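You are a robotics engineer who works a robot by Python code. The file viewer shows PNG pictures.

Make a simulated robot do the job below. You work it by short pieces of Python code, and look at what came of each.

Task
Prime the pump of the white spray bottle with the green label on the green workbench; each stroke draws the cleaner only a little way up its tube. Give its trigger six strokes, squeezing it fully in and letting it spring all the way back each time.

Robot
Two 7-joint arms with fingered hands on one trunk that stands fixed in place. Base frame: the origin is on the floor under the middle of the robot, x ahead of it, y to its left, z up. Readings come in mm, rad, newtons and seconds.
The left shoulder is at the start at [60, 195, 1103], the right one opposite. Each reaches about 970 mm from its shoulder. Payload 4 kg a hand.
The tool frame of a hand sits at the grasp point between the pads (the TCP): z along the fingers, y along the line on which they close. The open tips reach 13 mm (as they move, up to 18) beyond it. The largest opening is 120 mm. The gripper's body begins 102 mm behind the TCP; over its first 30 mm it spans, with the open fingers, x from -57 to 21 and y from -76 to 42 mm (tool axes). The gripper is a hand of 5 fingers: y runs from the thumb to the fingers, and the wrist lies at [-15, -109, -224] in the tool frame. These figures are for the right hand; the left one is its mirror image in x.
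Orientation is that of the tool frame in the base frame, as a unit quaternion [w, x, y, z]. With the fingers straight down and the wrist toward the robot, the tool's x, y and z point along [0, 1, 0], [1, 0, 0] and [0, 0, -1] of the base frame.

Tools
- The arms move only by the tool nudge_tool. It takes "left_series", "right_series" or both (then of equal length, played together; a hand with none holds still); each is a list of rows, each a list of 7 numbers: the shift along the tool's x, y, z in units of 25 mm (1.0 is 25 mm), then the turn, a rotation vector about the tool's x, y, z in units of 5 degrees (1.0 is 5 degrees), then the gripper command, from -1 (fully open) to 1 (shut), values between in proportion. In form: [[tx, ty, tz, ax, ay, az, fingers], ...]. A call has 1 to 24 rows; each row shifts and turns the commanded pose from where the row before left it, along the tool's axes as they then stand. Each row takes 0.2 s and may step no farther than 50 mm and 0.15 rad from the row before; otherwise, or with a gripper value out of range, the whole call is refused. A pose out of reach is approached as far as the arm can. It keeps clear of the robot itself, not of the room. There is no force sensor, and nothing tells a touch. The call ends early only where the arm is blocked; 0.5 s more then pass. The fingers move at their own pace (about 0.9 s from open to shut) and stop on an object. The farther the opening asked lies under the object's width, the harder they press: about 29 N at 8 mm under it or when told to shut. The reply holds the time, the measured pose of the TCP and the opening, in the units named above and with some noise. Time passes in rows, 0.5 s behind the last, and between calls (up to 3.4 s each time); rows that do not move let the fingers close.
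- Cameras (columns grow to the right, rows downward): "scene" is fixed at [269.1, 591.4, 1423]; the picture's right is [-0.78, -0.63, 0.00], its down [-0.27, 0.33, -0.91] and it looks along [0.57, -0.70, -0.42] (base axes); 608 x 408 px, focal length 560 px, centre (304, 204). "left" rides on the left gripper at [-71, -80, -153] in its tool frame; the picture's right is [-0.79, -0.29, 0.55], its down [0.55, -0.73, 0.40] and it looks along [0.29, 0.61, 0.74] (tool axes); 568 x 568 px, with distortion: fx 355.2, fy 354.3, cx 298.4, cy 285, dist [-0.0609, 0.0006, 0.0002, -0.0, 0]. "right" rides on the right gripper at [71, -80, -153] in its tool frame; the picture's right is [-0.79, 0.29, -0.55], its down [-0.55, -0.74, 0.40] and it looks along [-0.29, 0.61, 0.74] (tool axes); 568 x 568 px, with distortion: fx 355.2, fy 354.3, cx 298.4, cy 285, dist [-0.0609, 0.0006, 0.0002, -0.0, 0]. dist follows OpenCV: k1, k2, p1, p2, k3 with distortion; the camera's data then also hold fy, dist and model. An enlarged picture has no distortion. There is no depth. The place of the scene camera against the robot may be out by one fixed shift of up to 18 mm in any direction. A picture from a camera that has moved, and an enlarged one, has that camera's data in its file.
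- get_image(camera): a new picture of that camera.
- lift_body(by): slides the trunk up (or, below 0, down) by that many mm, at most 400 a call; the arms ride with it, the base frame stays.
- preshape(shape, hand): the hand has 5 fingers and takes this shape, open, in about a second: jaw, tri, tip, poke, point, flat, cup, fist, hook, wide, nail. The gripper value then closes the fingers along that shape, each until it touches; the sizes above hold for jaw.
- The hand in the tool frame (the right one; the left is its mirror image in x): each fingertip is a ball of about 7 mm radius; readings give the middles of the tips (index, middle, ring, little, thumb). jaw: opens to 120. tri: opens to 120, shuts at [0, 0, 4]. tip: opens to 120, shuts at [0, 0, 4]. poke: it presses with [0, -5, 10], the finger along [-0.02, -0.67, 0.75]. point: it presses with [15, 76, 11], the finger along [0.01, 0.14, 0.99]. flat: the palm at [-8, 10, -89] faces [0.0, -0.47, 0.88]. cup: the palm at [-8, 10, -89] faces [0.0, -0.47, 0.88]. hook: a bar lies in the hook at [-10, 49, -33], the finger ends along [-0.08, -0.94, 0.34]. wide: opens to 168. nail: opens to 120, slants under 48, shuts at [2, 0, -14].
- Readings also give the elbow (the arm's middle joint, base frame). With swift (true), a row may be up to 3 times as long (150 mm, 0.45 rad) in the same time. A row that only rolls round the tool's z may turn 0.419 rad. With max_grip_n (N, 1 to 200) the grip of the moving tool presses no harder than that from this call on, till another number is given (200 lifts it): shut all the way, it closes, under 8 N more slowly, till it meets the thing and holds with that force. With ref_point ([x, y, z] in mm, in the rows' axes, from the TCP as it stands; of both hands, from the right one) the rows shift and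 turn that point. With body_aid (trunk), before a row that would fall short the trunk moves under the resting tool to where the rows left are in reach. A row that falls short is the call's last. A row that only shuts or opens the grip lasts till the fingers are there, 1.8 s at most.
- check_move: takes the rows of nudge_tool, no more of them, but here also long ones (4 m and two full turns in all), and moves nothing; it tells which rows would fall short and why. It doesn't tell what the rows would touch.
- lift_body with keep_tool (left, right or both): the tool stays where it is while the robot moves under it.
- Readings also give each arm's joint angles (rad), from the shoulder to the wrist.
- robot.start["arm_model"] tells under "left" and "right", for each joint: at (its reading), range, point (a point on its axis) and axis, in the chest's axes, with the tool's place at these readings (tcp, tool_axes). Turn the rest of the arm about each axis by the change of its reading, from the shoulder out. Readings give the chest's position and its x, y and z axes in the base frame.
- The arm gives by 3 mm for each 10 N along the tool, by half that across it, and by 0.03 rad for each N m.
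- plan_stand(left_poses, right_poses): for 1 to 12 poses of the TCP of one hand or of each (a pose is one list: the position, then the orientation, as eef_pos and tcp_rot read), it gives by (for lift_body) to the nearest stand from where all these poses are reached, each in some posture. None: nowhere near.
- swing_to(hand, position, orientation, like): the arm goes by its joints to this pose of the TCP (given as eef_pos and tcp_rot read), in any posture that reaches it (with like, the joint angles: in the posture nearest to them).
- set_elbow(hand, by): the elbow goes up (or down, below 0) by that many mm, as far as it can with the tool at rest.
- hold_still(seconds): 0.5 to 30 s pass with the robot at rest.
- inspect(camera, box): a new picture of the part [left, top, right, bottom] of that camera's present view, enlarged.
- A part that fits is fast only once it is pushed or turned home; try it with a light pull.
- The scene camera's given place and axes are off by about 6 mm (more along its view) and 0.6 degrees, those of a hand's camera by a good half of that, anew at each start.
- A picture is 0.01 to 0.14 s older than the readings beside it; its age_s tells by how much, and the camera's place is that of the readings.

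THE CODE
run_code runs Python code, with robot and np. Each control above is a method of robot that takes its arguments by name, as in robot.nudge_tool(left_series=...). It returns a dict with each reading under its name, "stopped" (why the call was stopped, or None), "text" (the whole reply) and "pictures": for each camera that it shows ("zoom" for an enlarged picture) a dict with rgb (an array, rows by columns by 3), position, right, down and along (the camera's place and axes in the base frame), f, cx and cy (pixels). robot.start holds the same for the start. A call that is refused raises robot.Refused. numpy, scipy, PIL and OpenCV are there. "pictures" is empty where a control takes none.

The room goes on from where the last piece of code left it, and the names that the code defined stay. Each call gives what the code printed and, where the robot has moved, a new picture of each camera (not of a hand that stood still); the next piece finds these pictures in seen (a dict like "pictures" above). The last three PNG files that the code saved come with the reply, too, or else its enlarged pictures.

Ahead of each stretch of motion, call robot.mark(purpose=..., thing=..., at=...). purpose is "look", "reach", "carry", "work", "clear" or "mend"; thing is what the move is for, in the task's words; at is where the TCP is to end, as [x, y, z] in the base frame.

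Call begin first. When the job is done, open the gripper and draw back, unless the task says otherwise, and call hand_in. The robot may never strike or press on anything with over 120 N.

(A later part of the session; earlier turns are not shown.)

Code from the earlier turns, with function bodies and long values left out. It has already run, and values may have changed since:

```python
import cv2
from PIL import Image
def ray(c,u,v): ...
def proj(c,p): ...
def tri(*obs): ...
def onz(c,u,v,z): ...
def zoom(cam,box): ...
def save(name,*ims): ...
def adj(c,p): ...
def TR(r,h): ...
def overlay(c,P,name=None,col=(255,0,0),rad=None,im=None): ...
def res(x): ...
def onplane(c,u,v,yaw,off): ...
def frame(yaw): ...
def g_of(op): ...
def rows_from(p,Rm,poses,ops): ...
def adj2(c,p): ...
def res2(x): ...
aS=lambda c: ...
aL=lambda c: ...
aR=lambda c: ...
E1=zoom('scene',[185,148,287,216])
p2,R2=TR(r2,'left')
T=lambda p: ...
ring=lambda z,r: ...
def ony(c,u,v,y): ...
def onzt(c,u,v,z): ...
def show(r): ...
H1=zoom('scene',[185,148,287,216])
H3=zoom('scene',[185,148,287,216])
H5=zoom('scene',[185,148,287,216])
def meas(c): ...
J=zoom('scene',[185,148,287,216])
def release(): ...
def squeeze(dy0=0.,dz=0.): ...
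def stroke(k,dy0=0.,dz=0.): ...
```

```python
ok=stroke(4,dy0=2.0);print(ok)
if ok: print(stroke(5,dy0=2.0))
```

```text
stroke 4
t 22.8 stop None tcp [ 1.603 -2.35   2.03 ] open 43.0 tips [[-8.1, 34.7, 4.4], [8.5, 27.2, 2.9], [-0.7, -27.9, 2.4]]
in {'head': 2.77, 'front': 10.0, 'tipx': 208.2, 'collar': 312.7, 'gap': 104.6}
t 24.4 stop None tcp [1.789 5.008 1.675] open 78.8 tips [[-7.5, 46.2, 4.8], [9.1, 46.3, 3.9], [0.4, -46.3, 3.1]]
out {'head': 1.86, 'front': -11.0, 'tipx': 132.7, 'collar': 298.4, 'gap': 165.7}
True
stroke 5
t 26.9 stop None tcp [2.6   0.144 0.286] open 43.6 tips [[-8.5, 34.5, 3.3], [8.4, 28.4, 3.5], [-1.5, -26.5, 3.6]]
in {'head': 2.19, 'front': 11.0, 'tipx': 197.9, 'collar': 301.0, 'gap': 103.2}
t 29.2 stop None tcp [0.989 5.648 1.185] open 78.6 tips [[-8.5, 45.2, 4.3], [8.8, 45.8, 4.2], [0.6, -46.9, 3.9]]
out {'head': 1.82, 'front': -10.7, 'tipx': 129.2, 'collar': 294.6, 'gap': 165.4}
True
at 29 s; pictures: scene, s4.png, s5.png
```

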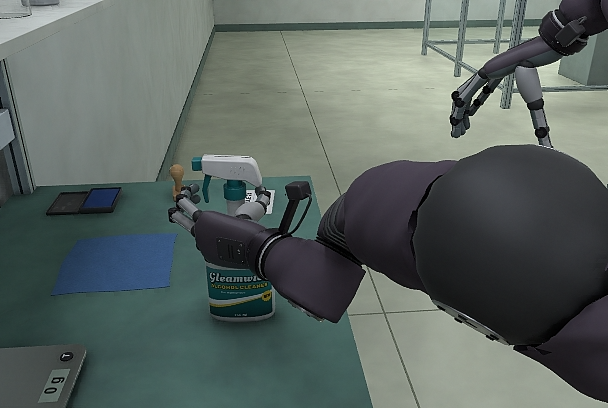

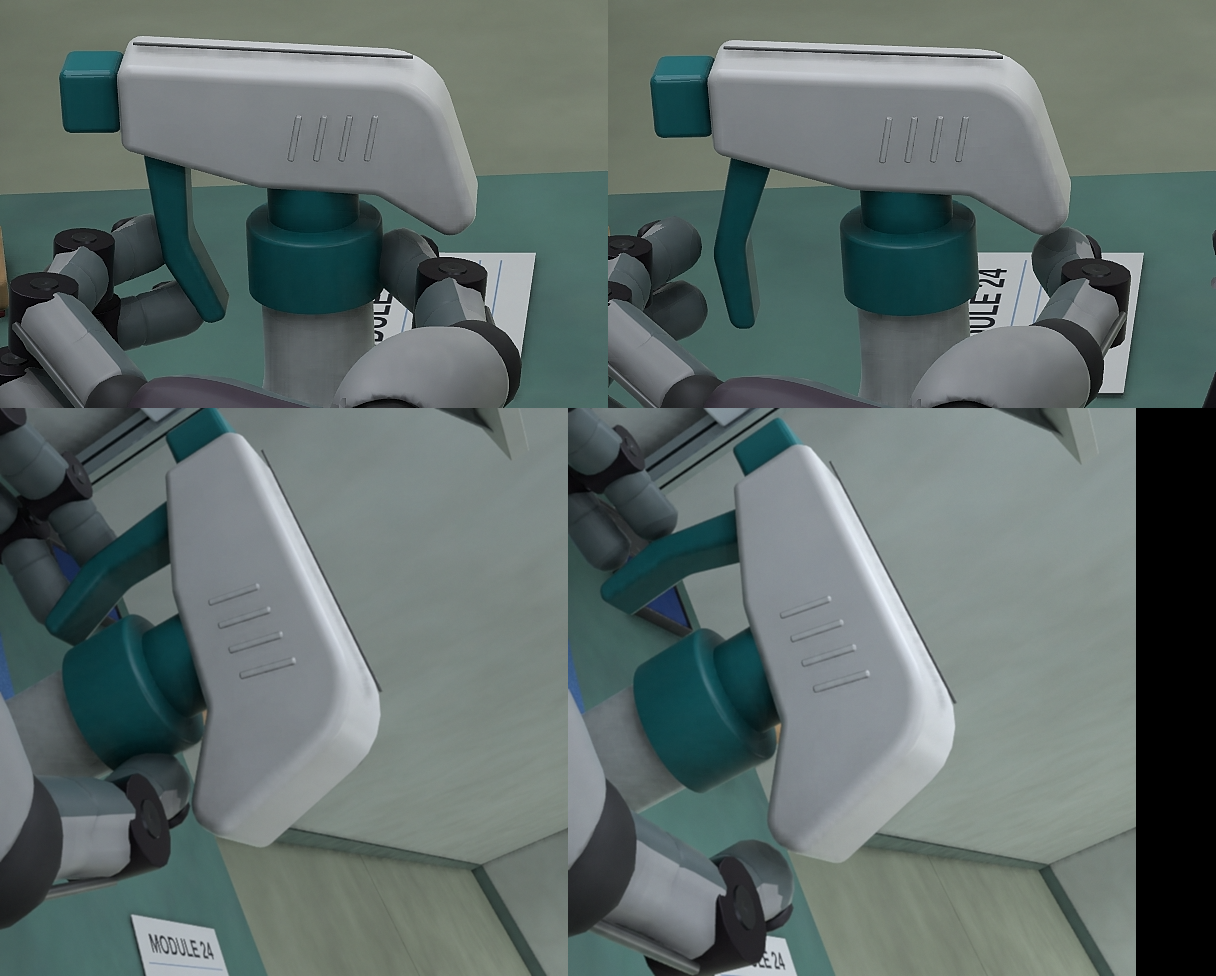

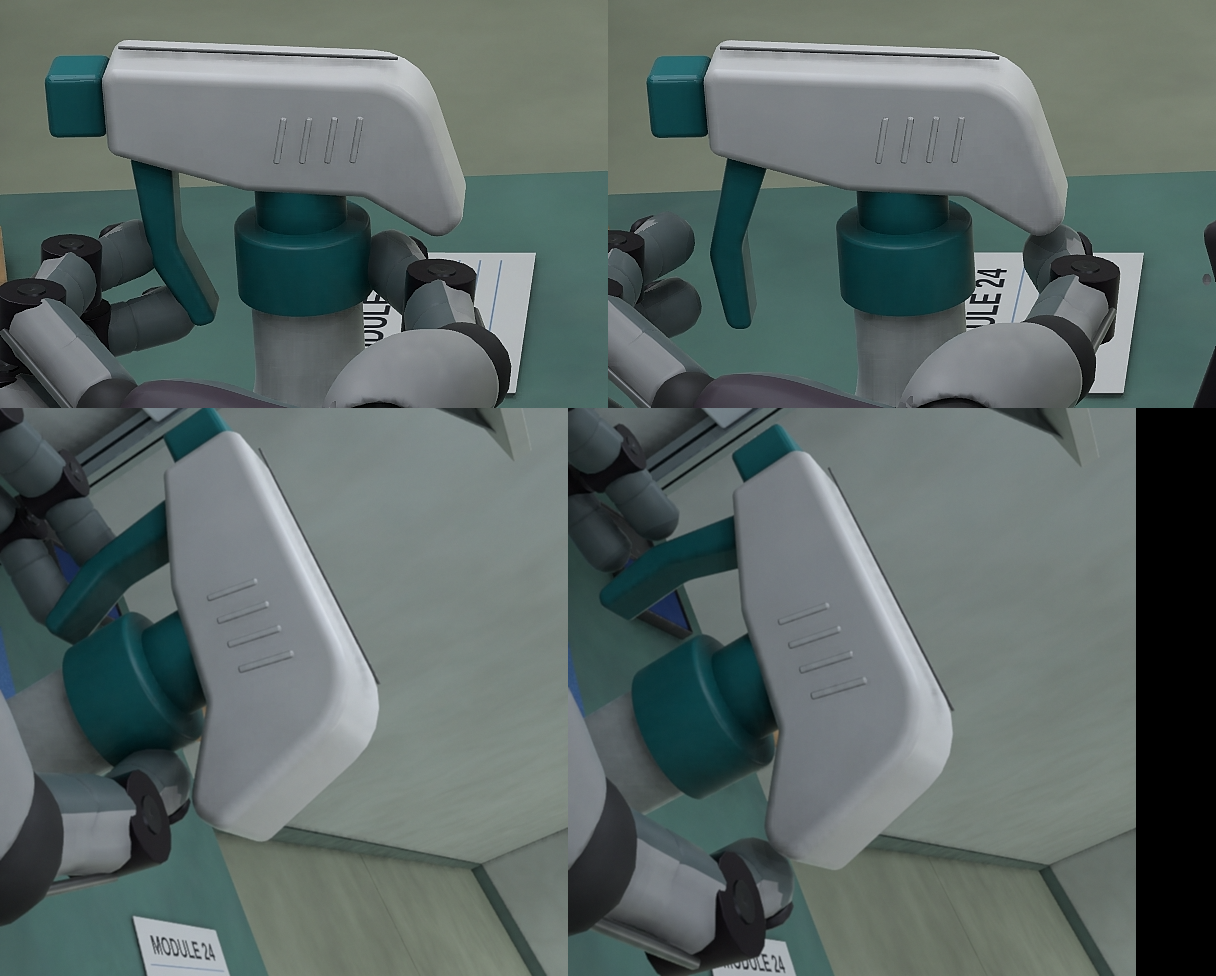

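```python
a=squeeze(0.5)
save('s6in.png',a[1]['rgb'],a[2]['rgb'])
if not a[0]['stopped'] and a[3]['gap']<107.5:
    pa,Ra=TR(a[0],'left')
    robot.mark(purpose='clear',thing='white spray bottle',at=[float(v) for v in pa+Ra@np.array([0,8,-150])])
    rows=[[0,dy/25,0,0,0,0,g_of(op)] for dy,op in [(1,44),(2,52),(2,60),(2,70),(1,82),(0,96)]]
    rows+=[[0,0,-dz/25,0,0,0,g_of(op)] for dz,op in [(4,108),(10,116),(18,120),(24,120),(28,120),(26,120),(20,120),(13,120),(7,120)]]
    b=robot.nudge_tool(left_series=rows);show(b)
    K1=zoom('scene',[185,148,287,216]);print({k:float(v) for k,v in meas(K1).items()})
    K2=zoom('scene',[35,140,335,340])
    save('end.png',K1['rgb'],K2['rgb'])
```

```text
t 31.4 stop None tcp [0.898 1.059 0.364] open 42.9 tips [[-7.3, 34.0, 3.8], [9.2, 28.2, 3.1], [-0.4, -26.9, 2.9]]
in {'head': 3.67, 'front': 9.4, 'tipx': 193.8, 'collar': 297.8, 'gap': 104.1}
t 35.1 stop None tcp [   0.899    8.32  -147.43 ] open 119.7 tips [[-9.1, 66.7, 4.5], [9.0, 67.3, 4.0], [-0.5, -67.5, 0.6]]
Traceback (most recent call last):
  File "code24", line 10, in <module>
    K1=zoom('scene',[185,148,287,216]);print({k:float(v) for k,v in meas(K1).items()})
                                                                    ~~~~^^^^
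  File "code20", line 15, in meas
    tr=[i for i in big if 120<cen[i][0]<250 and cen[i][1]>170][0];co=[i for i in big if cen[i][0]>270][0]
       ~~~~~~~~~~~~~~~~~~~~~~~~~~~~~~~~~~~~~~~~~~~~~~~~~~~~~~~^^^
IndexError: list index out of range
at 35 s; pictures: scene, left, s6in.png
```

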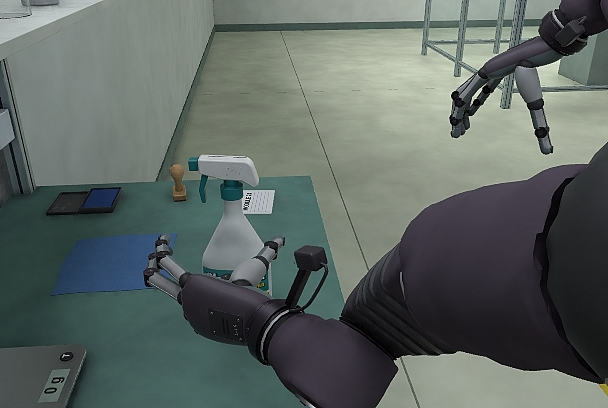

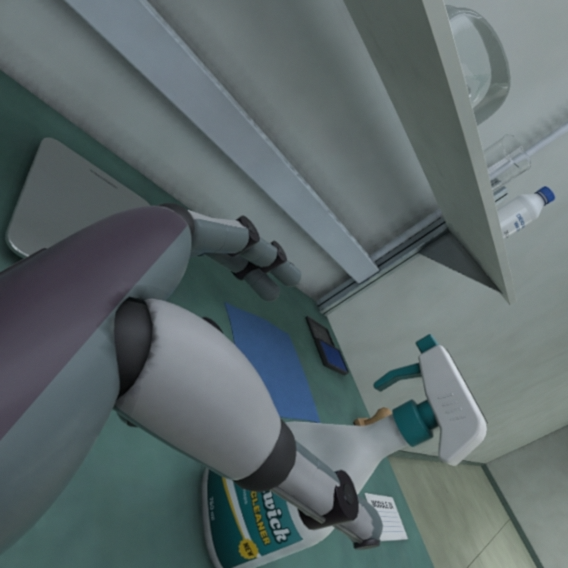

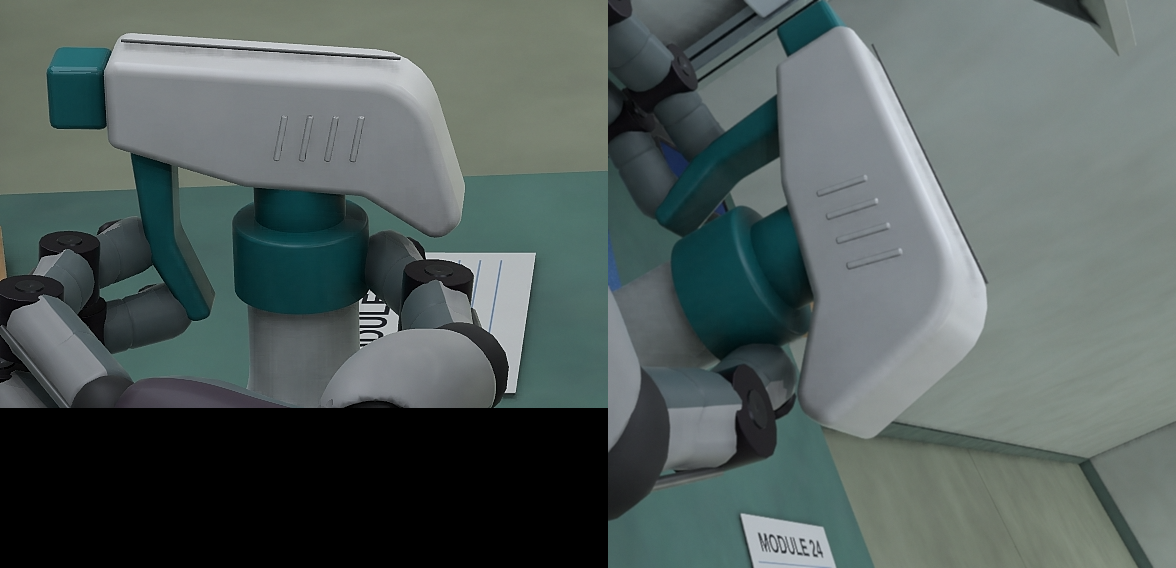

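```python
K1=zoom('scene',[176,148,278,216]);m=meas(K1);print({k:float(v) for k,v in m.items()},'shift mm',(335.4-(m['collar']-9*608/102))/4.05)
K2=zoom('scene',[35,140,335,340])
```

```text
{'head': 2.3, 'front': -10.5, 'tipx': 163.4, 'collar': 328.3, 'gap': 164.9} shift mm 14.999273783587496
at 35 s; pictures: 081_zoom.png, 082_zoom.png
```

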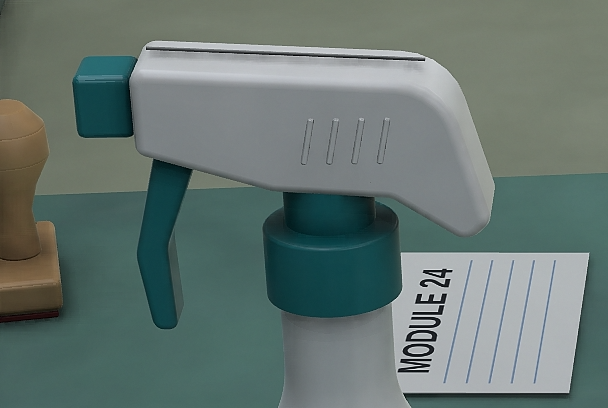

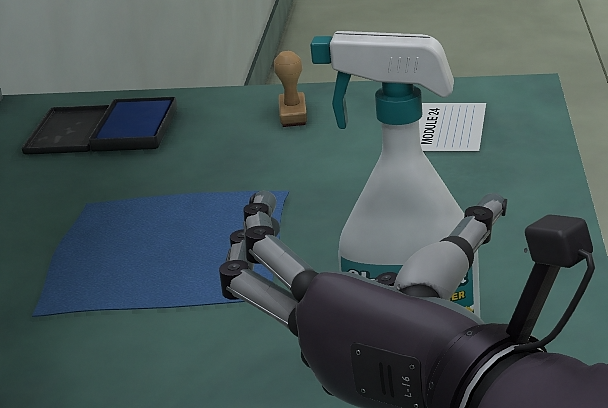

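Request:
hand_in()

```text
Handed in.
```

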